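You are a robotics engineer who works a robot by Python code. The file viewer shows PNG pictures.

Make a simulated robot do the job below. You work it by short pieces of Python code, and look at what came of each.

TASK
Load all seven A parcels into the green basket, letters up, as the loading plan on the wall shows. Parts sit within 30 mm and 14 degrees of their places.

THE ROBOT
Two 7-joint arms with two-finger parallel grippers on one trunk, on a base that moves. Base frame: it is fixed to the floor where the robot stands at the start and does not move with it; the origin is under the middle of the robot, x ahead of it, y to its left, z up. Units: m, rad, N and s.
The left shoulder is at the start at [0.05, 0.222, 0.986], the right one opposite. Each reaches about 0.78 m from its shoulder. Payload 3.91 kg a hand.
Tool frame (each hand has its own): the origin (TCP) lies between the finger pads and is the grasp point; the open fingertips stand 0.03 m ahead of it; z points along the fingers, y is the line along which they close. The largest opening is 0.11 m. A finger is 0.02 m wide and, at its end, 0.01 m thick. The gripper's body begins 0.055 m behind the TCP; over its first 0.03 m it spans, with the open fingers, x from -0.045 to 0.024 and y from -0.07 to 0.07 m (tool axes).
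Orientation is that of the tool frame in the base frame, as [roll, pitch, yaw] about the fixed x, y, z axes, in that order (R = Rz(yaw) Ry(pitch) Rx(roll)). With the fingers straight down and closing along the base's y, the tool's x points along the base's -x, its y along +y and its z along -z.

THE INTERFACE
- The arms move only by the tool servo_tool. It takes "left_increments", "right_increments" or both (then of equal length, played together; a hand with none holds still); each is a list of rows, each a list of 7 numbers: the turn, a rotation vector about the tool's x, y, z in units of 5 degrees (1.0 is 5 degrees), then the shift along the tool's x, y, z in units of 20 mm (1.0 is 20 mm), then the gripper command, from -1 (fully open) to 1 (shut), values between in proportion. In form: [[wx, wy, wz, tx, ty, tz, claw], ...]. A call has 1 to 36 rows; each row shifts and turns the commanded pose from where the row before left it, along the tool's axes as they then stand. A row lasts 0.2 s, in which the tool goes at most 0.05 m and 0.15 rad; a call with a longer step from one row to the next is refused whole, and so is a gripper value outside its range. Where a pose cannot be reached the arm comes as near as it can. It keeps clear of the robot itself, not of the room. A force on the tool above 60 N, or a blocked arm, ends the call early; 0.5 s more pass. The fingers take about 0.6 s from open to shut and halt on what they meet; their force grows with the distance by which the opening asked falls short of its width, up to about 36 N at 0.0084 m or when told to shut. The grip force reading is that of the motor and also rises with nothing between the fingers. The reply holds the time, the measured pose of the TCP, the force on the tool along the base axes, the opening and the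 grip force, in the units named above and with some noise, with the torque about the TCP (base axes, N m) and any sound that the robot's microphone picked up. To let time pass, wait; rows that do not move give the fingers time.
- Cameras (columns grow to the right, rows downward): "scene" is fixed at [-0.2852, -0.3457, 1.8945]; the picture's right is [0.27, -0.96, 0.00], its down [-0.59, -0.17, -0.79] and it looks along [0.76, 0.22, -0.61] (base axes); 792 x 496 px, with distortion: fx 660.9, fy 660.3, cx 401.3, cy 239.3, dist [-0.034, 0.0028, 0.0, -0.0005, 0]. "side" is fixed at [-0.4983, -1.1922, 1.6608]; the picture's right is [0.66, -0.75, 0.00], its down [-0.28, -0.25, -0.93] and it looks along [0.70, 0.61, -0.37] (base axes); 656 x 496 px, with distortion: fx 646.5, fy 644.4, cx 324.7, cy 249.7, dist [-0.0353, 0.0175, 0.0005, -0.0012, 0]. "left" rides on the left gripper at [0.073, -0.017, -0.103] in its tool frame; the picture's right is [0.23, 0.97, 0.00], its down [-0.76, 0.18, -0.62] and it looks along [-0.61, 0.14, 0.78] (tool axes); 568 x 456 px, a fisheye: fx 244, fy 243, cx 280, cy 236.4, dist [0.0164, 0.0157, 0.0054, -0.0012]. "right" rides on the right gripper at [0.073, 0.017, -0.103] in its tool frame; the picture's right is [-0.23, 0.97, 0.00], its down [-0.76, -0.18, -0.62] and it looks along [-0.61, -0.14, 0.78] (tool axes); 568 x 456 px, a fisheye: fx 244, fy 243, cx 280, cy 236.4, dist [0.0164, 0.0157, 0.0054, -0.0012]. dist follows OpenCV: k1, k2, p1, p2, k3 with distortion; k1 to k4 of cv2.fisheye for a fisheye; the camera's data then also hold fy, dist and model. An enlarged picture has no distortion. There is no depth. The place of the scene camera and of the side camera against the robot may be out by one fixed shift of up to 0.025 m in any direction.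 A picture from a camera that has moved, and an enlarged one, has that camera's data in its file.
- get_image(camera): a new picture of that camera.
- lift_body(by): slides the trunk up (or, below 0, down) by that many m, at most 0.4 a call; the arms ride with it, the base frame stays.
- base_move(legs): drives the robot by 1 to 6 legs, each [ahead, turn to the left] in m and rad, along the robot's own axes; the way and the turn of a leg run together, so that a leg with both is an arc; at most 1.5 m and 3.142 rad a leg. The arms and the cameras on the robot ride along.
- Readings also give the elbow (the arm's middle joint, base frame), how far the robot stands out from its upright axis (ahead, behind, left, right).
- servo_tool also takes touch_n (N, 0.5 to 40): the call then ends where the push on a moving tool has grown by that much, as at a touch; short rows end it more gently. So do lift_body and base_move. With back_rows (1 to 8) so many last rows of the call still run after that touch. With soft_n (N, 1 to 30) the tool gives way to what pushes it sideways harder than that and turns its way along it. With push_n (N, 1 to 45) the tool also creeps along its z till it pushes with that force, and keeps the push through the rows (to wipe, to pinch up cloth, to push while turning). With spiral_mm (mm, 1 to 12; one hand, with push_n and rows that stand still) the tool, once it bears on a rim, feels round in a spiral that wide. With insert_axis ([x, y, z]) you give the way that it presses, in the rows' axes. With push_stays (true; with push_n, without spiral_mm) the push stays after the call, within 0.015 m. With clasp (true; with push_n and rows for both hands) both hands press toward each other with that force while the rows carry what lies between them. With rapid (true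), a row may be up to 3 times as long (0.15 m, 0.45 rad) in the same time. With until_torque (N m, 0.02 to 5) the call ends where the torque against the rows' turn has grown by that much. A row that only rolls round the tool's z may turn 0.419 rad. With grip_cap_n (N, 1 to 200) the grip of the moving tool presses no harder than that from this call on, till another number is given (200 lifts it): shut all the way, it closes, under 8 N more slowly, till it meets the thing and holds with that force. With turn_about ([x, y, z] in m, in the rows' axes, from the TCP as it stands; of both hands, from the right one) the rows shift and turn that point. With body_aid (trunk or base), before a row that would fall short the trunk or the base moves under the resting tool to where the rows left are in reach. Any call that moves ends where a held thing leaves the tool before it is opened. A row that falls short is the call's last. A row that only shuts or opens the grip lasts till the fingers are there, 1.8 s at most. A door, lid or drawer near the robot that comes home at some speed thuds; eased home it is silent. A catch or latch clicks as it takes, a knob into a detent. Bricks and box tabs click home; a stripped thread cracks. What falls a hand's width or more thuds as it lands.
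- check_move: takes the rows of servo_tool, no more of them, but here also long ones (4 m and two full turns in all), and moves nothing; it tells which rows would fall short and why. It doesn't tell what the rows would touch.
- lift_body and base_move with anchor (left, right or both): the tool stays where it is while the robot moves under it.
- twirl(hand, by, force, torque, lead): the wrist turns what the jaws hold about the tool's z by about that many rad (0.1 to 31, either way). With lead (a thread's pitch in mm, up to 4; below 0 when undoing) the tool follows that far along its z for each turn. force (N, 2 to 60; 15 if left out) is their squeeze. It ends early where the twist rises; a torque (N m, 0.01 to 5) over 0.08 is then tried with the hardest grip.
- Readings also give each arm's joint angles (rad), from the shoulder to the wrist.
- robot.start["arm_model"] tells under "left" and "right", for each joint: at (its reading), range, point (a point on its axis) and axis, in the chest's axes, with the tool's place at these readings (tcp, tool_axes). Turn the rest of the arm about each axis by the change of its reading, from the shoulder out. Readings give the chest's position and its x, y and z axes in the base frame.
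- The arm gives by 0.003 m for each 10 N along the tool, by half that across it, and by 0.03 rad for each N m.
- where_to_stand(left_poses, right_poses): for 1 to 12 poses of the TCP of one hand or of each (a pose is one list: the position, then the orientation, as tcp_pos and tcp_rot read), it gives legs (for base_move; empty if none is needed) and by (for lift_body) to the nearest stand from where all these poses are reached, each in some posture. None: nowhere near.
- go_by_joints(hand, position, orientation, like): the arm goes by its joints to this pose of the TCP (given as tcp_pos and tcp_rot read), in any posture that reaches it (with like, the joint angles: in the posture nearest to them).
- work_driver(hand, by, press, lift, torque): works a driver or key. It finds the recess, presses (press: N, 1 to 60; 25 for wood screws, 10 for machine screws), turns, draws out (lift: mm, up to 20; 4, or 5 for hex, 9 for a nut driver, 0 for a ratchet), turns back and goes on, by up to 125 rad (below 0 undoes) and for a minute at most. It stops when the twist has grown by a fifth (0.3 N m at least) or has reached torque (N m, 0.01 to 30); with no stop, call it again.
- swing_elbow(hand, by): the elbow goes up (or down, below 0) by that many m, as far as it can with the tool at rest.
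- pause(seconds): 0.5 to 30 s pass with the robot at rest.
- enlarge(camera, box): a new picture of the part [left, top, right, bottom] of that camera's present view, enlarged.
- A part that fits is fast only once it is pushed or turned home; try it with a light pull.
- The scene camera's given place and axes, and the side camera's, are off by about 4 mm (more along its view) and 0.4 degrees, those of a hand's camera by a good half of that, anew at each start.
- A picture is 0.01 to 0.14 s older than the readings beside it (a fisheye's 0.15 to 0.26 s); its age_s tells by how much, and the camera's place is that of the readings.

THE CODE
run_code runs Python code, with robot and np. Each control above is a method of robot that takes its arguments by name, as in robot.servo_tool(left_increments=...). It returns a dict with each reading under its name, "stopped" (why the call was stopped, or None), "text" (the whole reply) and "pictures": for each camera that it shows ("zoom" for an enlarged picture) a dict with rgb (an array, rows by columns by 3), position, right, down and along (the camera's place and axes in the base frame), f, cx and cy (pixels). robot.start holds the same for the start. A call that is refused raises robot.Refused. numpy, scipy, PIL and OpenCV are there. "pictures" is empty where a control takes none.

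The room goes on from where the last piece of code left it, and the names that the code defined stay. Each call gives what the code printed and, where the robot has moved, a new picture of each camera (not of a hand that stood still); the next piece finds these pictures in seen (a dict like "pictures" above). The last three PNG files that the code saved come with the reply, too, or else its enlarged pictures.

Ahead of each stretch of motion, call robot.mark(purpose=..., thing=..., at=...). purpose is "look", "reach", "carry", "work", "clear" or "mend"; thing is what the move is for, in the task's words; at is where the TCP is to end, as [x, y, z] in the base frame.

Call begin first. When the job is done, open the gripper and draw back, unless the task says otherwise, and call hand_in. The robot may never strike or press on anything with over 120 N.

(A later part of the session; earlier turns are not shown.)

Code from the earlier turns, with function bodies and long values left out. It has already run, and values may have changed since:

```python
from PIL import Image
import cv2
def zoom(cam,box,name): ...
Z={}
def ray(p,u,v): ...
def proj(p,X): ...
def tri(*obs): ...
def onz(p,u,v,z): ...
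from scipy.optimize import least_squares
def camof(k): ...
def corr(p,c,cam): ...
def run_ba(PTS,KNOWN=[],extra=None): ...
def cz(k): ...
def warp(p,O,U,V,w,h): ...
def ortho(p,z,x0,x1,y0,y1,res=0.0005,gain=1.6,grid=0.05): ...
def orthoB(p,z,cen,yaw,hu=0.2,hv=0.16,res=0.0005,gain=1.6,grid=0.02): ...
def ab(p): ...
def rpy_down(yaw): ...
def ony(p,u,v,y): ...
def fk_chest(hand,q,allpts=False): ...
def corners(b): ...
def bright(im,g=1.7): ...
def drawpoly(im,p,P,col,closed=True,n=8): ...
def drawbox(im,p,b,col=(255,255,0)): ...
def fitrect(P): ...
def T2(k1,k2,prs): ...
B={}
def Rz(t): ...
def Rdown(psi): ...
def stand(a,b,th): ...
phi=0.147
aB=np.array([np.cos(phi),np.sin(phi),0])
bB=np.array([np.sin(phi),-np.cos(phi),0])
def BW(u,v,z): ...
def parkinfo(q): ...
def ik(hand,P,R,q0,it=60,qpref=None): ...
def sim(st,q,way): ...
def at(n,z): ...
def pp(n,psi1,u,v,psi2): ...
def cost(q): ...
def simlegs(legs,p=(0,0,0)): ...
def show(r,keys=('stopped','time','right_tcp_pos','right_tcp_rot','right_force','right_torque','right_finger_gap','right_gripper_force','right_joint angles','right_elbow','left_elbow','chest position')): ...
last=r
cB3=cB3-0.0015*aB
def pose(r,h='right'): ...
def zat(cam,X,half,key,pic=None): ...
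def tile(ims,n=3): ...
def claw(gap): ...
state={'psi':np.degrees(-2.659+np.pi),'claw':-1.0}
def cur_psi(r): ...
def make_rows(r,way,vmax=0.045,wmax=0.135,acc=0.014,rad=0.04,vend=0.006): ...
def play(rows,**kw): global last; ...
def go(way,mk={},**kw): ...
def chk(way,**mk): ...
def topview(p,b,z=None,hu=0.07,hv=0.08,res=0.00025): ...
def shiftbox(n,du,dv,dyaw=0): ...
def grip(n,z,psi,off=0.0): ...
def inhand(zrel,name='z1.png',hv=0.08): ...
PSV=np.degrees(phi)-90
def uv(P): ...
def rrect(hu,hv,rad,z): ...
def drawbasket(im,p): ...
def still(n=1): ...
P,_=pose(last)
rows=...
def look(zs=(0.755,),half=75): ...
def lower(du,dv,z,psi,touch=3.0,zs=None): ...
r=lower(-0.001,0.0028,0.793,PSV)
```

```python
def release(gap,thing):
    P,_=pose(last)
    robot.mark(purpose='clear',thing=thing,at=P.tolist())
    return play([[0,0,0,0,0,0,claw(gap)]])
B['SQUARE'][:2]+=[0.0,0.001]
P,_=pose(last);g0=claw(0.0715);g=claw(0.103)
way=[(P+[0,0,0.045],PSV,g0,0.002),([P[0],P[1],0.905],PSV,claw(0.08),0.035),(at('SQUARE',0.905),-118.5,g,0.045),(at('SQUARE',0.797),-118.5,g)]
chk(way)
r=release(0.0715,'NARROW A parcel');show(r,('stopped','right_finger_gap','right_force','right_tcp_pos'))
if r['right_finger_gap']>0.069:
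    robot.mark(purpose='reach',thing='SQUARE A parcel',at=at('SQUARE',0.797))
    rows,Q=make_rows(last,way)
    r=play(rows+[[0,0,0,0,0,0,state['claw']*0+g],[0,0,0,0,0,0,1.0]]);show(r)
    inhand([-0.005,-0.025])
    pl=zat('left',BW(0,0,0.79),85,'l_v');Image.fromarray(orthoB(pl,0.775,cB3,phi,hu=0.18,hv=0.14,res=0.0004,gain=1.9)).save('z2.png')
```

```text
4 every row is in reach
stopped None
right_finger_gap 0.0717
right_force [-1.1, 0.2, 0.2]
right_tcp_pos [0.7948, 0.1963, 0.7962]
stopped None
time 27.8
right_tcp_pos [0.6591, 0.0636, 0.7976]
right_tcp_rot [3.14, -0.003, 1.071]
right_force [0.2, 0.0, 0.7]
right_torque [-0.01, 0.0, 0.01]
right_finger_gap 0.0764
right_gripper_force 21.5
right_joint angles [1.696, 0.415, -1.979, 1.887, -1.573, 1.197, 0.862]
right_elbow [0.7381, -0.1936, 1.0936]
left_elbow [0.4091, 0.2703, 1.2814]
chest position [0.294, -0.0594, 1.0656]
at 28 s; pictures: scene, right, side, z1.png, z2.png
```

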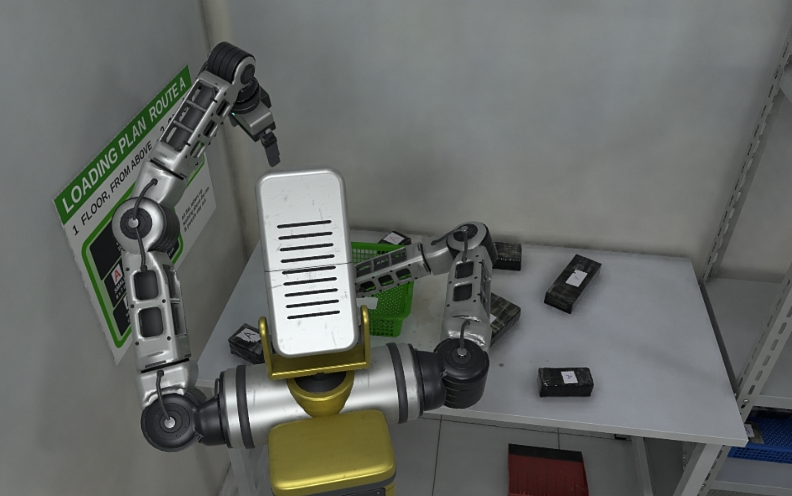

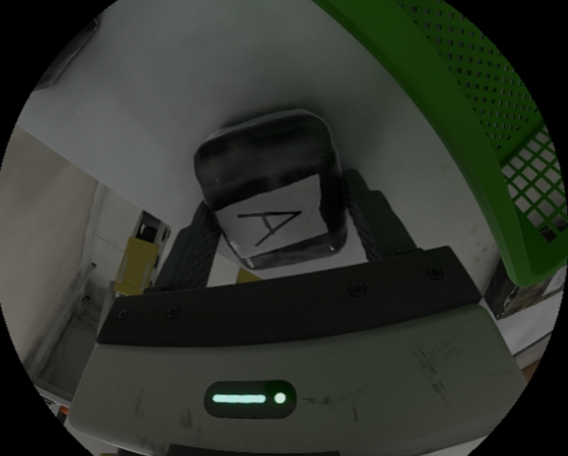

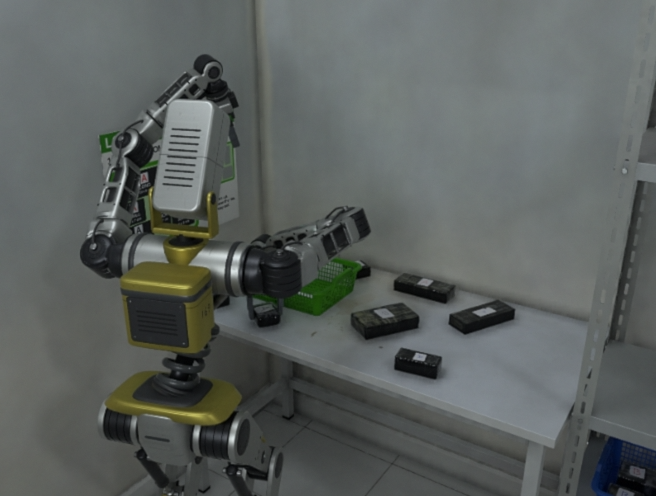

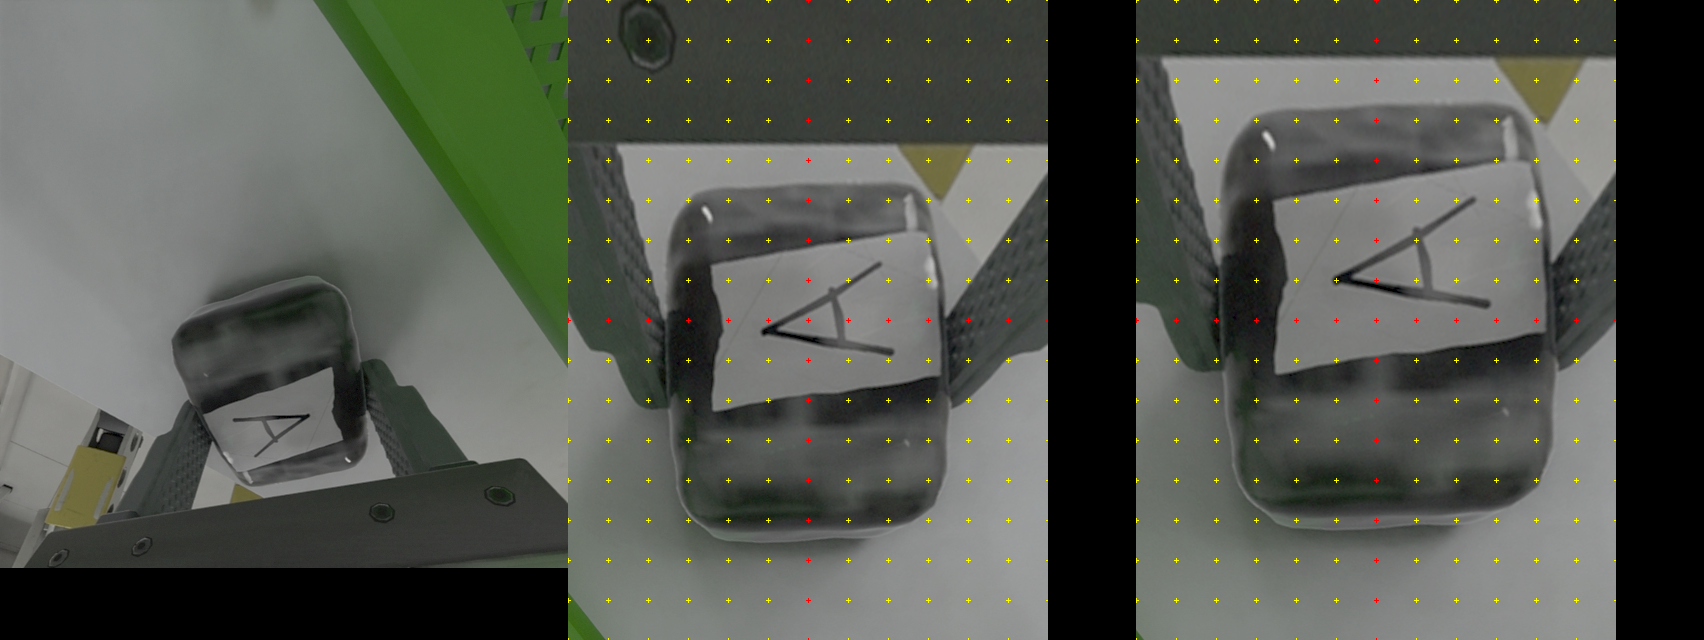

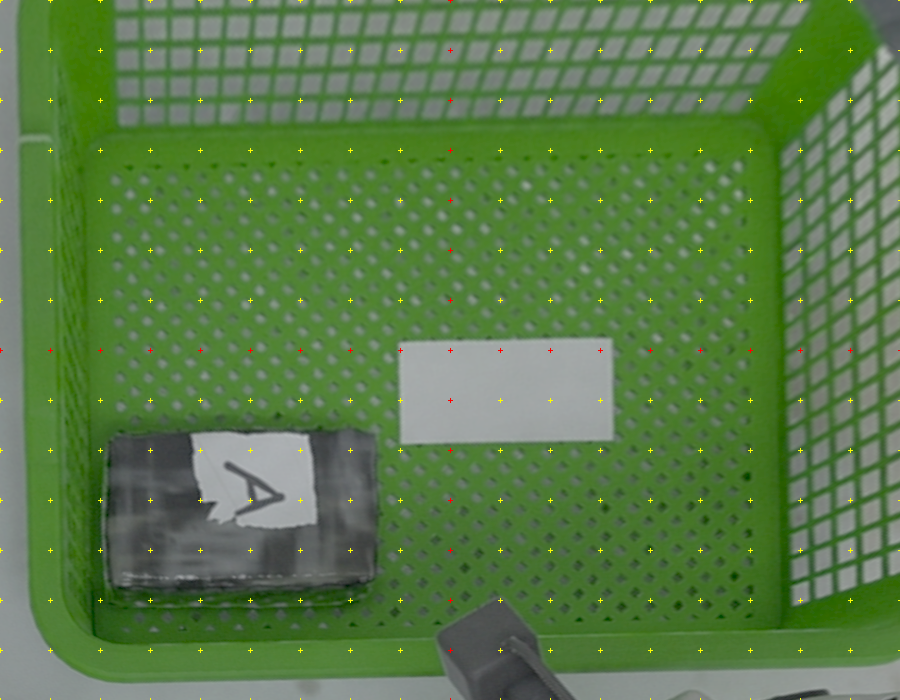

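```python
from scipy.ndimage import map_coordinates
def fitbasket(p,update=True,save=None):
    global cB3,phi,aB,bB
    res=0.0005;hu,hv=0.2,0.165
    im=orthoB(p,0.836,cB3,phi,hu=hu,hv=hv,res=res,gain=1,grid=0).astype(float)
    G=cv2.GaussianBlur((im[...,1]-im[...,2])/(im[...,1]+im[...,2]+10),(0,0),1.0)
    obs=[]
    def scan(u,v,nu,nv):
        t=np.arange(0.014,-0.012,-0.00025)
        g=map_coordinates(G,[(hv-(v+t*nv))/res,(u+t*nu+hu)/res],order=1)
        if g[0]>0.15 or g.max()<0.45: return
        i=np.argmax(g>0.3);obs.append((u,v,nu,nv,t[i]))
    for u in np.arange(-0.125,0.126,0.005): scan(u,0.136,0,1);scan(u,-0.136,0,-1)
    for v in list(np.arange(-0.098,-0.07,0.004))+list(np.arange(0.07,0.099,0.004)): scan(0.168,v,1,0);scan(-0.168,v,-1,0)
    O=np.array(obs)
    f=lambda x:np.r_[((x[0]-x[2]*O[:,1])*O[:,2]+(x[1]+x[2]*O[:,0])*O[:,3]+x[3]-O[:,4])/0.0004,x[3]/0.0005]
    s=least_squares(f,np.zeros(4),loss='cauchy',x_scale=0.001);x=s.x
    inl=np.abs(s.fun[:-1])<2.5
    print('basket shift mm',np.round(x[:2]*1000,1),'turn deg',round(np.degrees(x[2]),2),'grow',round(x[3]*1000,1),'inliers',[(int((inl&(O[:,2]==a)&(O[:,3]==b)).sum())) for a,b in[(0,1),(0,-1),(1,0),(-1,0)]])
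    if update:
        cB3=cB3+x[0]*bB+x[1]*aB;phi+=x[2]
        aB=np.array([np.cos(phi),np.sin(phi),0]);bB=np.array([np.sin(phi),-np.cos(phi),0])
    return x
cB_start,phi_start=cB3.copy(),phi
fitbasket(cz('l10'),False);fitbasket(cz('r10'),False)
fitbasket(pl);fitbasket(pl)
print(cB3,phi)
Image.fromarray(np.hstack([orthoB(pl,z,cB3,phi,hu=0.18,hv=0.14,res=0.0004,gain=1.9) for z in(0.755,0.785)])).save('z2.png')
```

```text
basket shift mm [0.1 1.2] turn deg 0.17 grow -0.2 inliers [39, 51, 7, 15]
basket shift mm [-1.4  0.3] turn deg 0.08 grow 0.7 inliers [41, 51, 15, 15]
basket shift mm [-1.5 -7.4] turn deg 1.33 grow -0.3 inliers [40, 43, 7, 14]
basket shift mm [ 0.1 -0. ] turn deg -0.01 grow -0.4 inliers [41, 43, 8, 15]
[0.8639 0.1236 0.    ] 0.1700802187517147
at 28 s; pictures: z2.png
```

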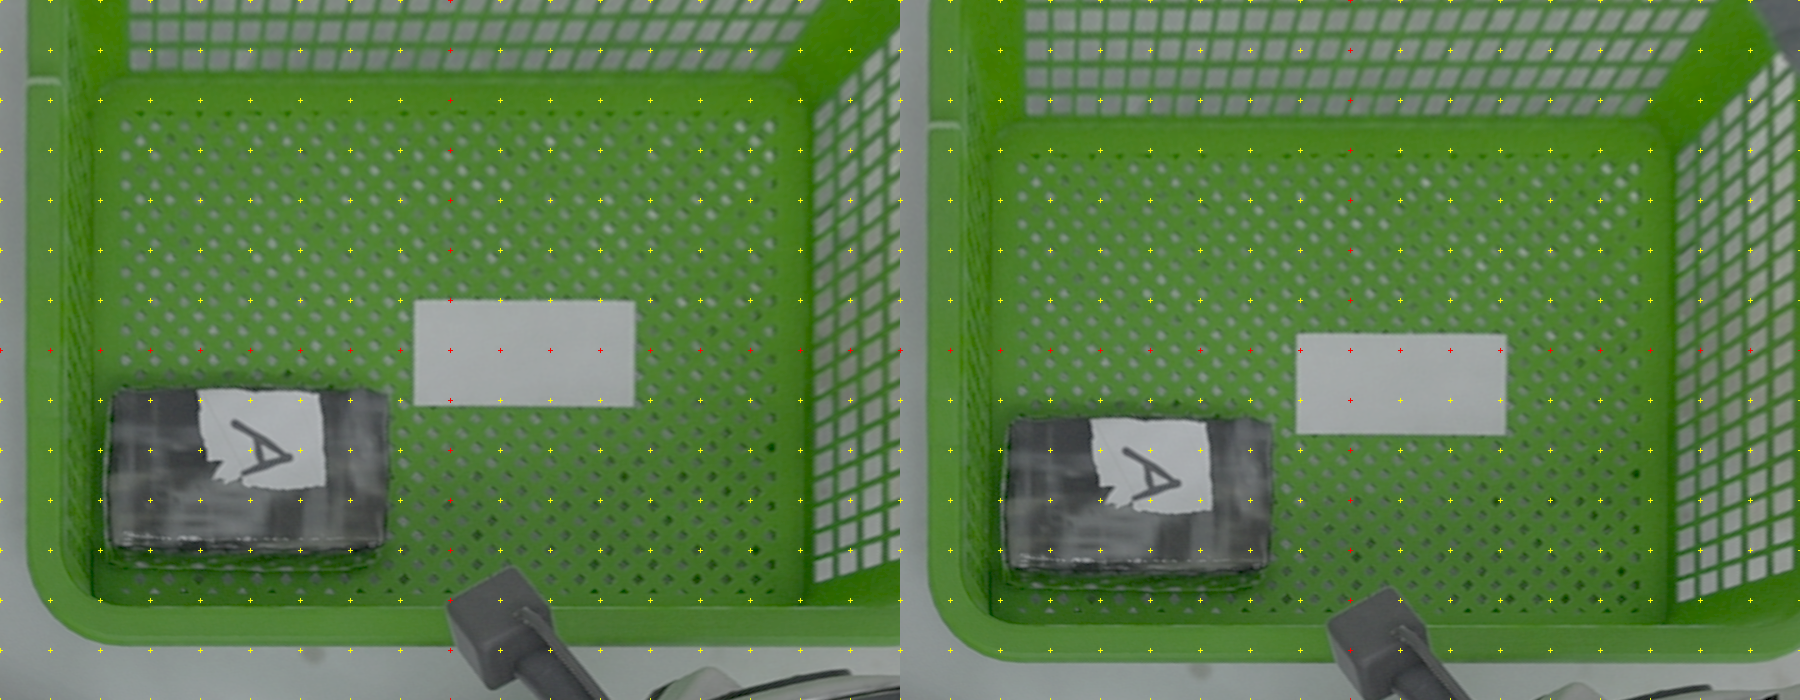

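```python
print(last['text'][-400:])
PSV=np.degrees(phi)-90
robot.mark(purpose='carry',thing='SQUARE A parcel',at=BW(.095,-.058,0.8005).tolist())
P,_=pose(last)
rows,Q=make_rows(last,[([P[0],P[1],0.92],-116,1,0.025),(BW(.095,-.058,0.92),PSV,1,0.025),(BW(.095,-.058,0.83),PSV,1)],vmax=0.035)
r=play(rows+still());show(r);print(uv(r['right_tcp_pos']),state)
look((0.755,0.81),85);fitbasket(cz('l_v'),False)
```

```text
696, 0.415, -1.979, 1.887, -1.573, 1.197, 0.862]
right_elbow: [0.7381, -0.1936, 1.0936]
right joints allow a turn about the tool's z of: [2.094, -3.84]
trunk travel left (down, up): [-0.308, 0.175]
robot x, y, heading: [0.2898, -0.056, 0.481]
stands out: [0.557, 0.293, 0.305, 0.39]
chest position: [0.294, -0.0594, 1.0656]
chest axes: [[0.8851, 0.4655, 0.0], [-0.4655, 0.8851, 0.0], [0.0, 0.0, 1.0]]
stopped None
time 30.8
right_tcp_pos [0.8237, 0.0201, 0.8309]
right_tcp_rot [3.138, 0.0, 1.744]
right_force [0.7, -0.2, -1.2]
right_torque [0.03, 0.0, 0.03]
right_finger_gap 0.0764
right_gripper_force 21.5
right_joint angles [1.681, 0.593, -1.885, 1.471, -1.454, 1.328, -0.41]
right_elbow [0.7392, -0.2466, 1.0886]
left_elbow [0.4087, 0.2679, 1.2794]
chest position [0.2932, -0.0595, 1.0647]
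[ 0.0952 -0.0572  0.8309] {'psi': np.float64(-80.07616052918443), 'claw': 1.0}
basket shift mm [ 0.2 -0. ] turn deg -0.06 grow -0.3 inliers [40, 51, 3, 15]
at 31 s; pictures: scene, right, side, z1.png, z2.png
```

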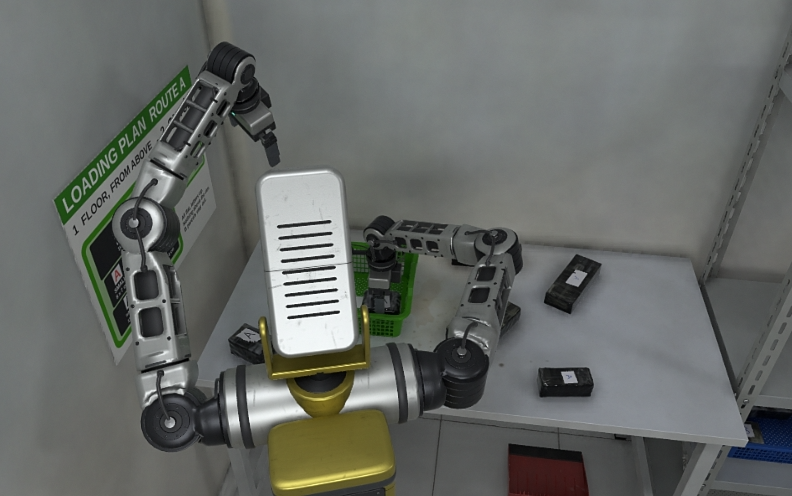

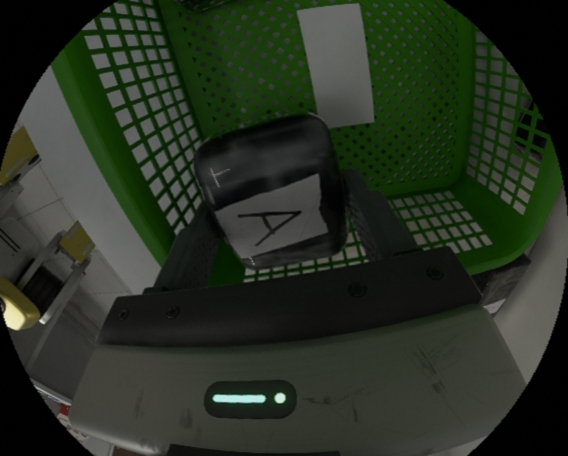

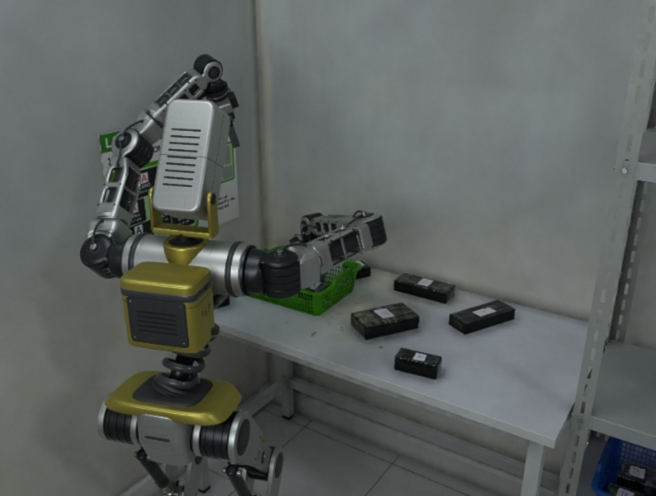

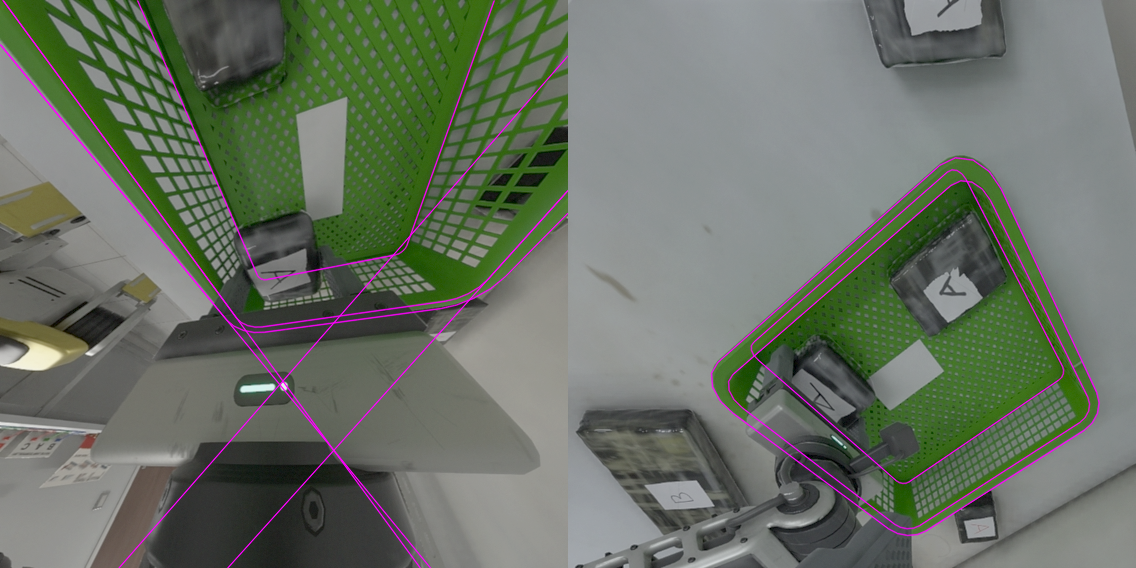

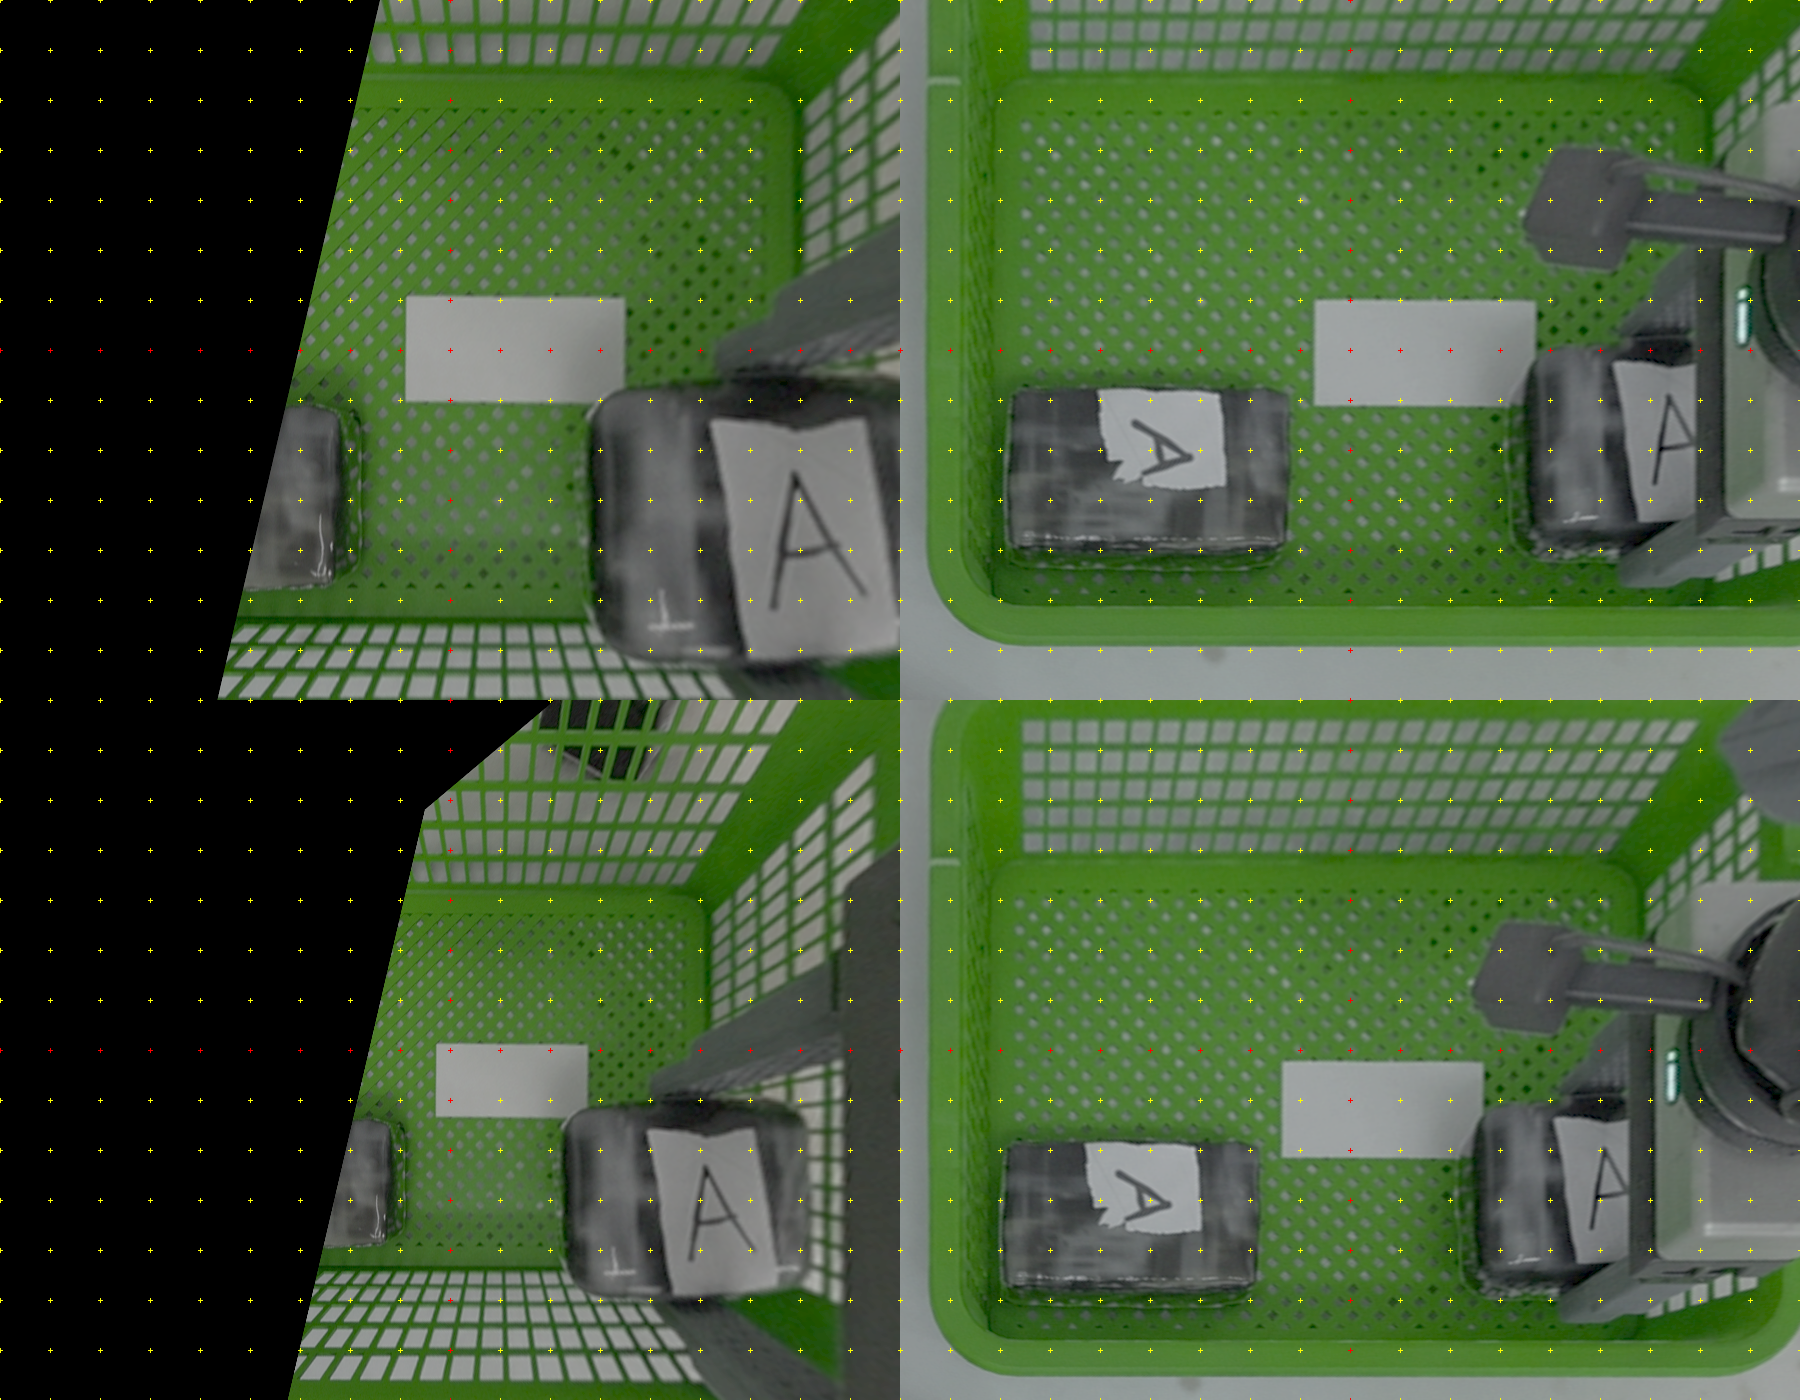

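```python
r=lower(-0.001,-0.0005,0.796,PSV);show(r,('stopped','time','right_force','right_torque','right_finger_gap'));print(uv(r['right_tcp_pos']))
pl=zat('left',BW(0,0,0.79),85,'l_v');fitbasket(pl,False)
def release(gap,thing):
    P,_=pose(last);w=last['right_finger_gap']
    robot.mark(purpose='clear',thing=thing,at=P.tolist())
    return play([[0,0,0,0,0,0,claw(w-0.003)],[0,0,0,0,0,0,claw(gap)]])
if r['right_tcp_pos'][2]<0.8025:
    r=release(0.0815,'SQUARE A parcel');show(r,('stopped','time','right_force','right_torque','right_finger_gap'));print(uv(r['right_tcp_pos']))
look((0.755,0.78),85);fitbasket(cz('l_v'),False)
```

```text
stopped stopped in row 8 (right hand): the force on the tool changed by as much as was asked; the commanded pose now lies on the row's line, as far along as the tool got
time 33.1
right_force [-0.2, 0.7, -0.2]
right_torque [0.03, -0.07, 0.0]
right_finger_gap 0.0764
[ 0.0948 -0.0585  0.8005]
basket shift mm [ 0.1 -0.2] turn deg -0.04 grow -0.3 inliers [40, 51, 8, 15]
stopped None
time 34.4
right_force [-0.3, -0.3, 0.1]
right_torque [0.02, 0.0, -0.02]
right_finger_gap 0.0804
[ 0.0949 -0.0583  0.8004]
basket shift mm [ 1.7 -3. ] turn deg -0.99 grow -0.3 inliers [40, 51, 8, 15]
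at 34 s; pictures: scene, right, side, z1.png, z2.png
```

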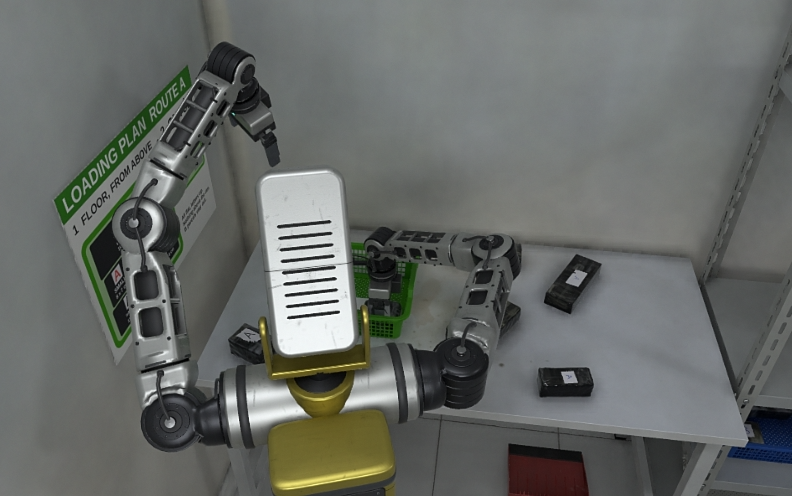

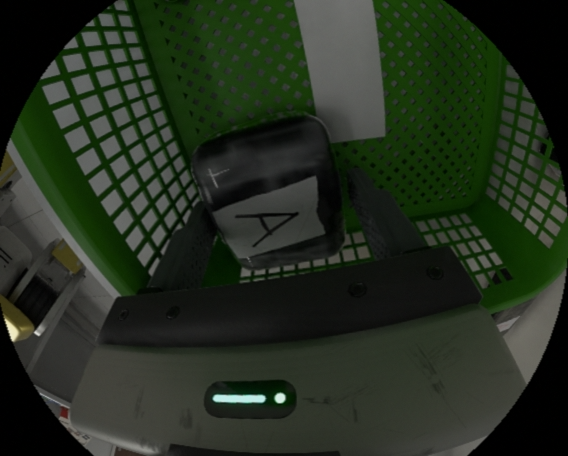

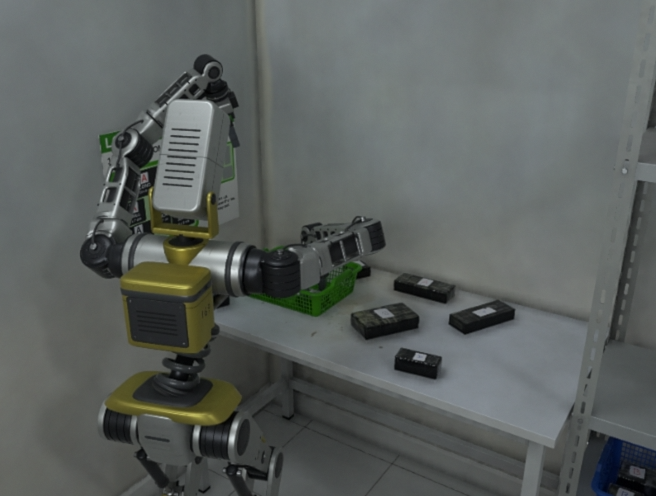

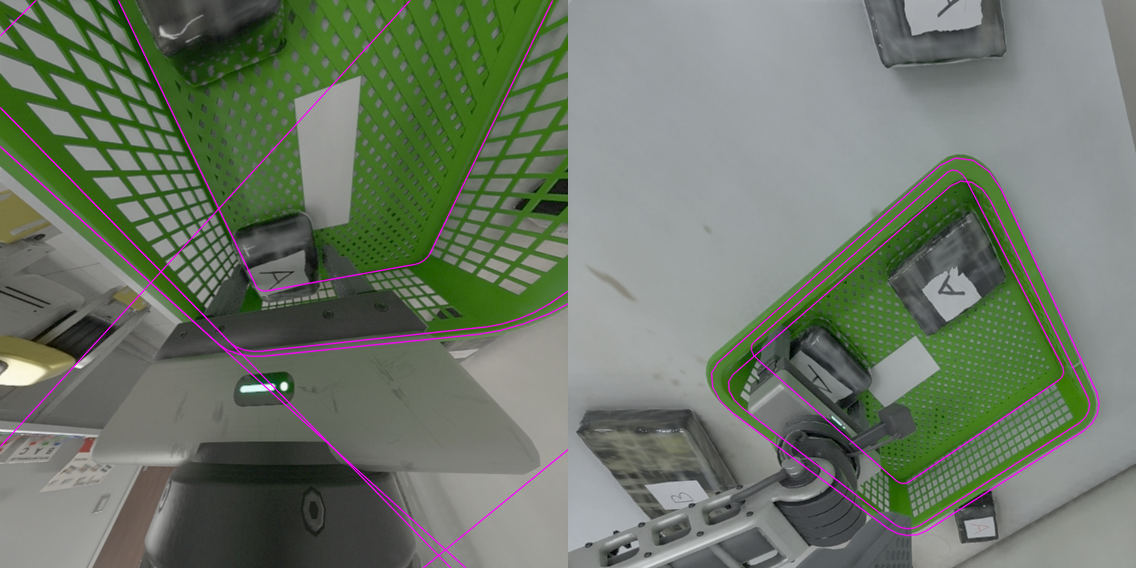

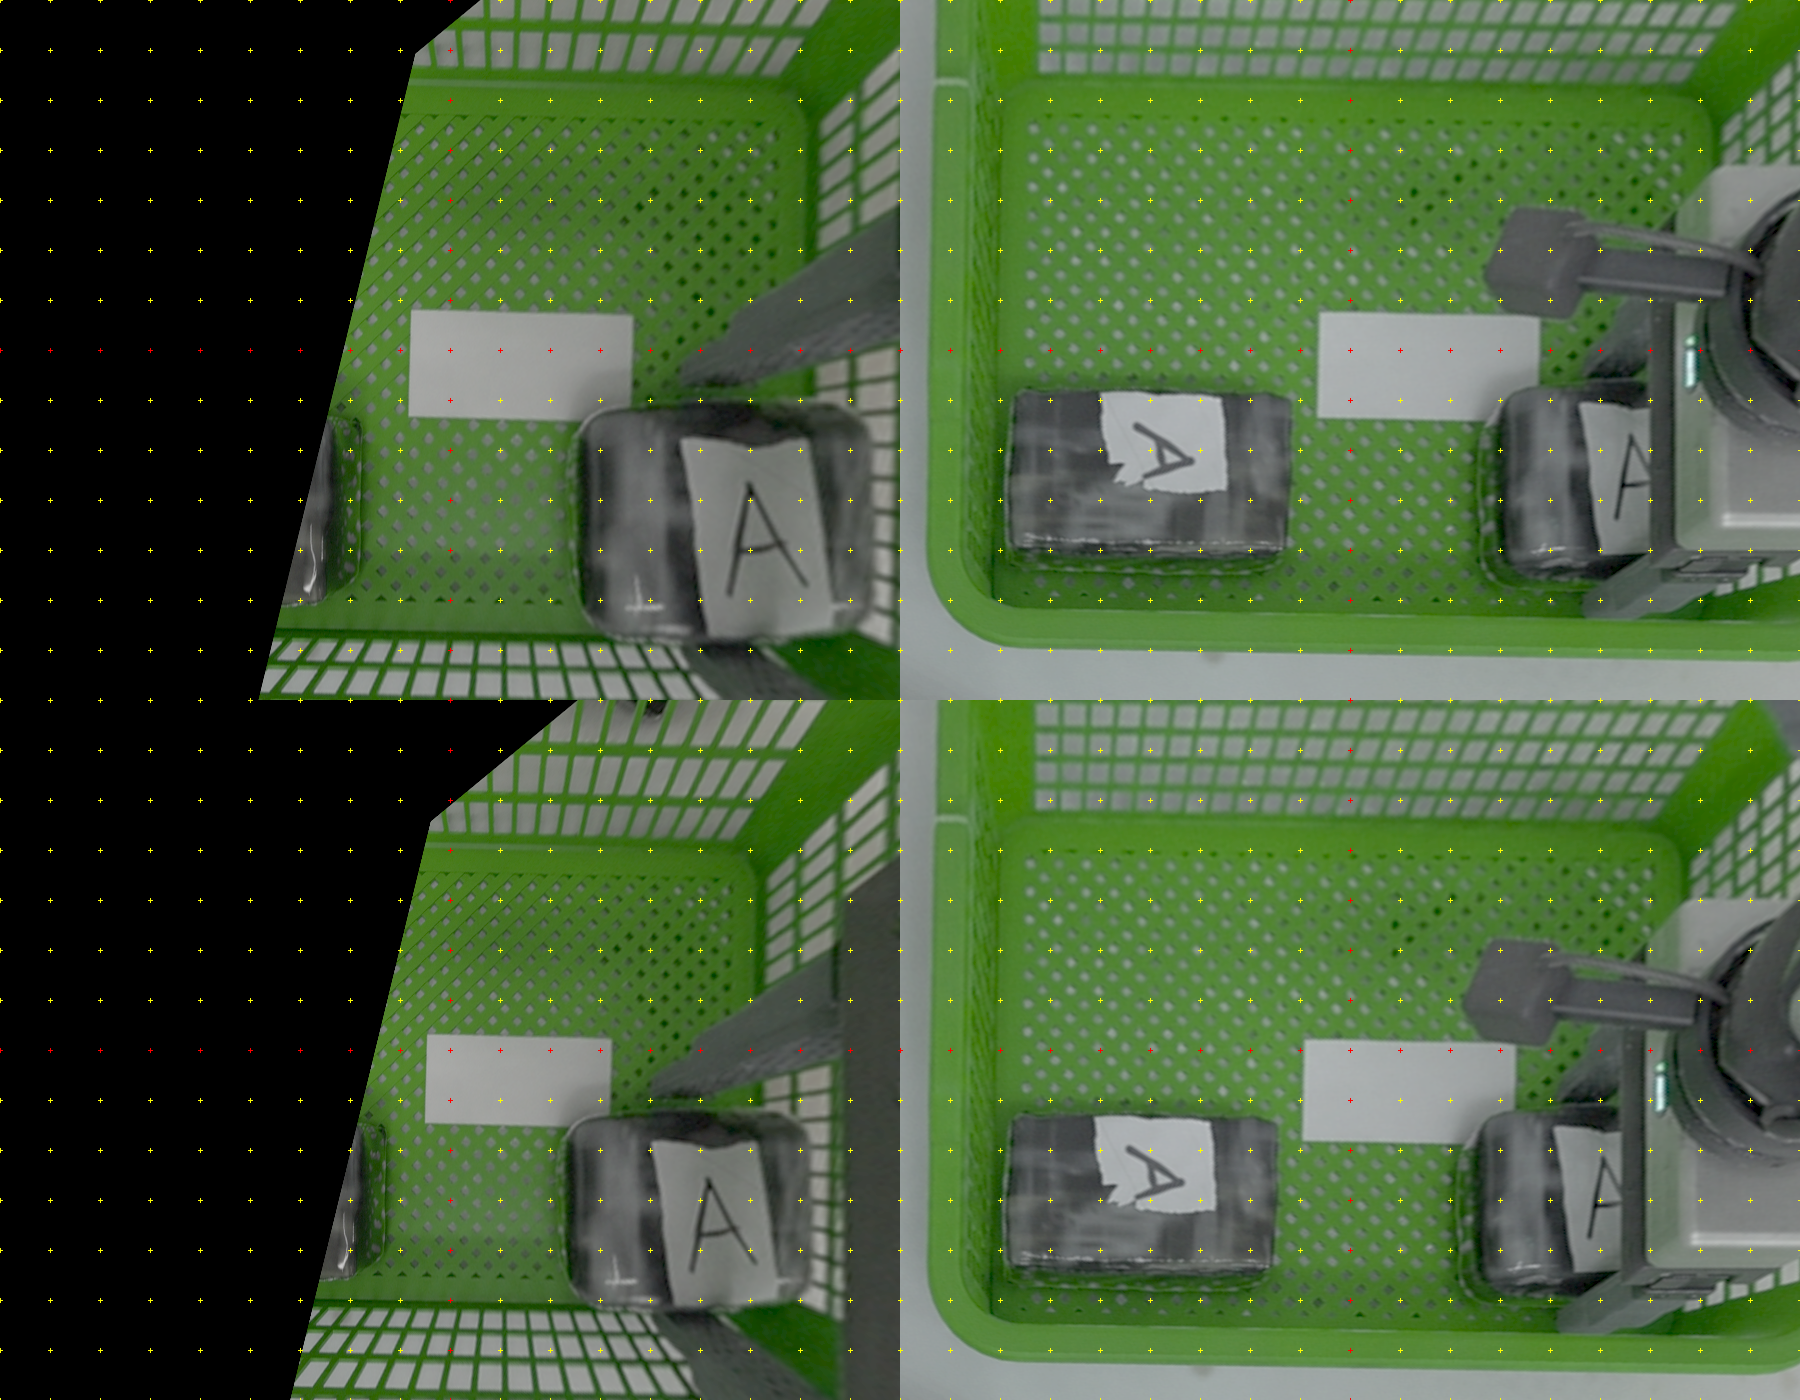

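```python
fitbasket(cz('l_v'))
PSV0=state['psi'];PSV=np.degrees(phi)-90
P,_=pose(last);g0=state['claw']
way=[(P+[0.001,0,0.045],PSV0,g0,0.002),([P[0]+0.001,P[1],0.91],PSV0,claw(0.085),0.03),(at('THICK',0.91),-13.6,-1,0.035),(at('THICK',0.85),-13.6,-1)]
chk(way+[(at('THICK',0.80),-13.6,-1)])
robot.mark(purpose='reach',thing='THICK A parcel',at=at('THICK',0.798))
rows,Q=make_rows(last,way);r=play(rows+still(),grip_cap_n=200);show(r)
inhand([0.800-0.85,0.78-0.85])
pl=zat('left',BW(0,0,0.79),85,'l_v');fitbasket(pl,False)
p=zat('left',at('THICK',0.8),35,'l_t')
P,_=pose(last)
Image.fromarray(np.hstack([orthoB(p,z,P[:2],np.radians(state['psi']),hu=0.09,hv=0.08,res=0.00025,grid=0.01,gain=1.9) for p,z in[(cz('l1'),0.8),(cz('r_THICK'),0.8)]])).save('z2.png')
```

```text
basket shift mm [ 1.7 -3. ] turn deg -0.99 grow -0.3 inliers [40, 51, 8, 15]
6 every row is in reach
stopped None
time 38.2
right_tcp_pos [0.6376, 0.2725, 0.8487]
right_tcp_rot [-3.139, 0.001, 2.906]
right_force [-0.3, -0.8, -1.0]
right_torque [0.02, 0.01, 0.0]
right_finger_gap 0.0821
right_gripper_force 0.0
right_joint angles [1.609, -0.272, -1.747, 0.918, -1.424, 1.447, -1.244]
right_elbow [0.645, -0.014, 1.0709]
left_elbow [0.4087, 0.2679, 1.2794]
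chest position [0.2934, -0.0602, 1.0654]
basket shift mm [-0.1 -0.2] turn deg 0.03 grow -0.3 inliers [40, 0, 10, 15]
at 38 s; pictures: scene, right, side, z1.png, z2.png
```

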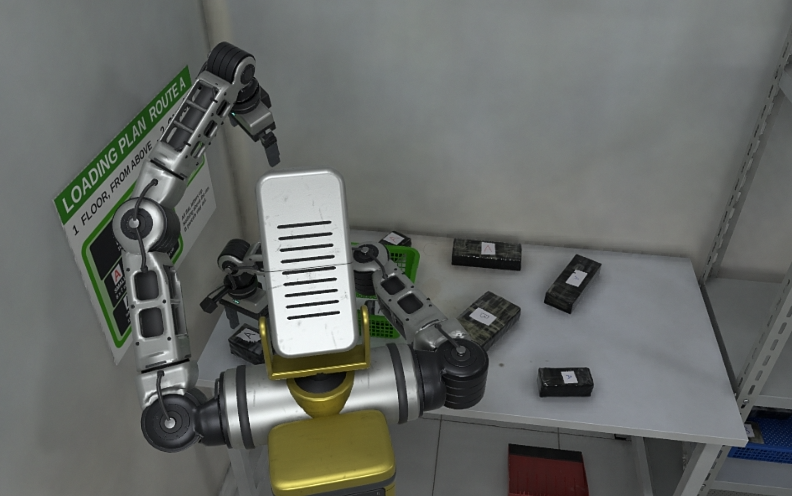

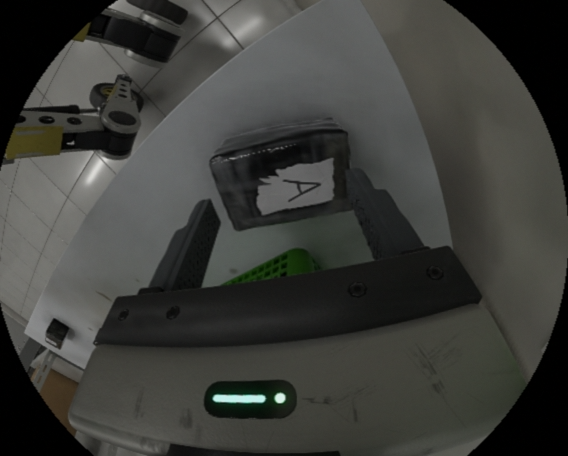

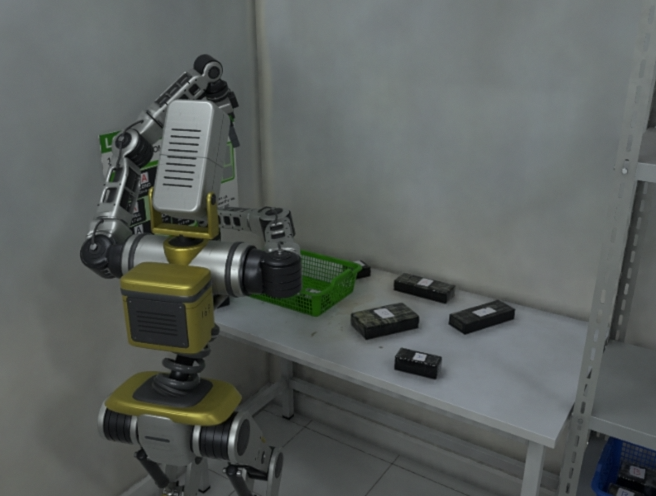

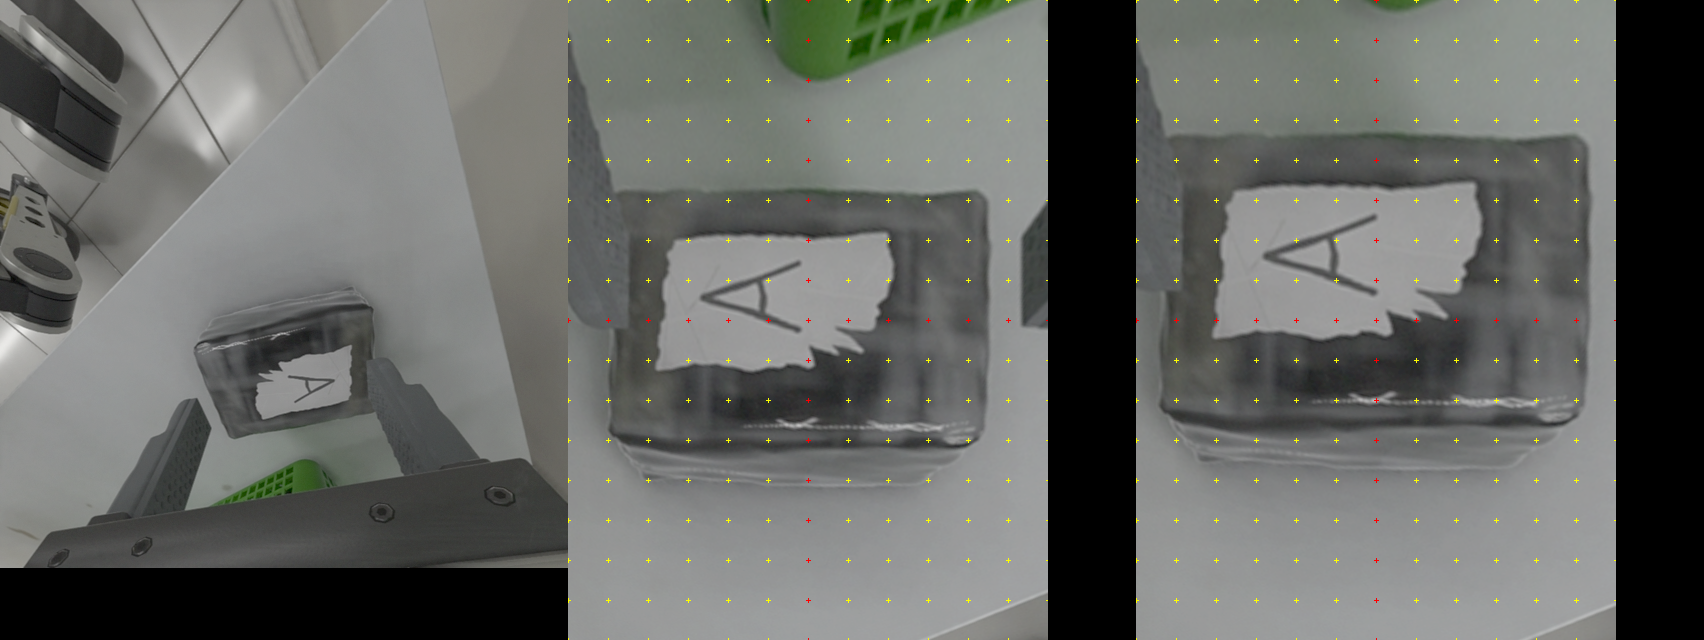

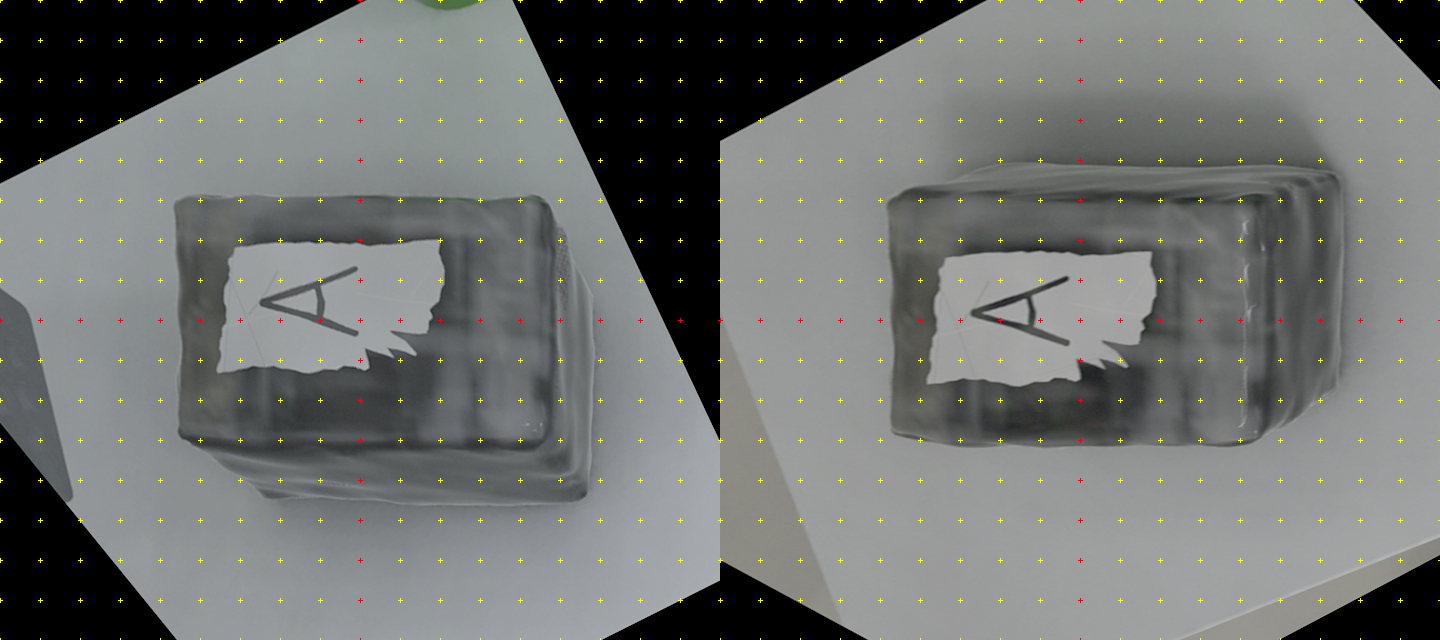

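```python
print(last['text']);print(np.round(np.array(rows),3));print(state)
```

```text
time: 38.2
left_tcp_pos: [0.6963, 0.2258, 1.3008]
left_tcp_rot: [2.77, 0.293, 2.534]
left_force: [-0.2, 0.3, 0.4]
left_torque: [-0.01, 0.02, 0.01]
left_finger_gap: 0.1099
left_gripper_force: 0.0
left_joint angles: [2.368, 0.117, -1.426, 0.777, 1.738, -1.885, -0.297]
left_elbow: [0.4087, 0.2679, 1.2794]
right_tcp_pos: [0.6376, 0.2725, 0.8487]
right_tcp_rot: [-3.139, 0.001, 2.906]
right_force: [-0.3, -0.8, -1.0]
right_torque: [0.02, 0.01, 0.0]
right_finger_gap: 0.0821
right_gripper_force: 0.0
right_joint angles: [1.609, -0.272, -1.747, 0.918, -1.424, 1.447, -1.244]
right_elbow: [0.645, -0.014, 1.0709]
right joints allow a turn about the tool's z of: [4.363, -1.745]
trunk travel left (down, up): [-0.308, 0.175]
robot x, y, heading: [0.2898, -0.056, 0.481]
stands out: [0.557, 0.293, 0.305, 0.293]
chest position: [0.2934, -0.0602, 1.0654]
chest axes: [[0.8851, 0.4655, 0.0], [-0.4655, 0.8851, 0.0], [0.0, 0.0, 1.0]]
[[-0.004  0.001  0.    -0.003  0.013 -0.741 -0.482]
 [-0.004  0.001  0.    -0.007  0.025 -1.429 -0.482]
 [-0.004  0.001 -0.009  0.007 -0.011 -2.079 -0.522]
 [-0.004  0.001 -1.134  1.183 -0.607 -1.23  -0.584]
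 [-0.004  0.    -1.534  1.674 -0.653  0.002 -0.636]
 [-0.004 -0.    -1.534  1.746 -0.423  0.001 -0.689]
 [-0.004 -0.001 -1.534  1.787 -0.186  0.001 -0.741]
 [-0.003 -0.001 -1.534  1.796  0.054  0.001 -0.793]
 [-0.003 -0.002 -1.534  1.773  0.293  0.001 -0.845]
 [-0.003 -0.002 -1.534  1.718  0.527  0.001 -0.897]
 [-0.003 -0.002 -1.468  1.562  0.719  0.001 -0.947]
 [-0.002 -0.003 -1.192  1.183  0.741  0.351 -0.988]
 [-0.002 -0.003 -0.364  0.335  0.264  1.228 -1.   ]
 [-0.002 -0.003 -0.003  0.002  0.003  0.917 -1.   ]
 [-0.002 -0.003  0.    -0.     0.     0.504 -1.   ]]
{'psi': np.float64(-13.498613283399285), 'claw': -0.4818181818181819}
at 38 s; pictures: none, as the robot has not moved
```

```python
def rest(rows,n=1): return rows+[[0,0,0,0,0,0,rows[-1][6]]]*n
P,R=pose(last);T=P+R[:,1]*0.0025
state['claw']=-1.0
rows,Q=make_rows(last,[([T[0],T[1],0.84],-13.6,-1,0.003),([T[0],T[1],0.797],-13.6,-1)],vmax=0.012)
r=play([[0,0,0,0,0,0,-1.0]]+rows);show(r,('stopped','right_tcp_pos','right_force','right_finger_gap'))
if r['stopped'] is None and abs(r['right_force'][2])<3:
    r=play([[0,0,0,0,0,0,claw(0.0925)]]*2);show(r)
inhand([0.005,-0.02])
```

```text
stopped None
right_tcp_pos [0.637, 0.2744, 0.7976]
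right_force [-0.2, 0.2, 0.3]
right_finger_gap 0.11
stopped None
time 41.1
right_tcp_pos [0.6369, 0.2743, 0.7977]
right_tcp_rot [-3.139, 0.001, 2.906]
right_force [-0.1, -0.1, -0.4]
right_torque [-0.03, -0.03, -0.01]
right_finger_gap 0.0987
right_gripper_force 21.8
right_joint angles [1.51, -0.305, -1.805, 0.852, -1.47, 1.372, -1.269]
right_elbow [0.636, -0.0068, 1.0426]
left_elbow [0.409, 0.2717, 1.2818]
chest position [0.2934, -0.0602, 1.0654]
at 41 s; pictures: scene, right, side, z1.png
```

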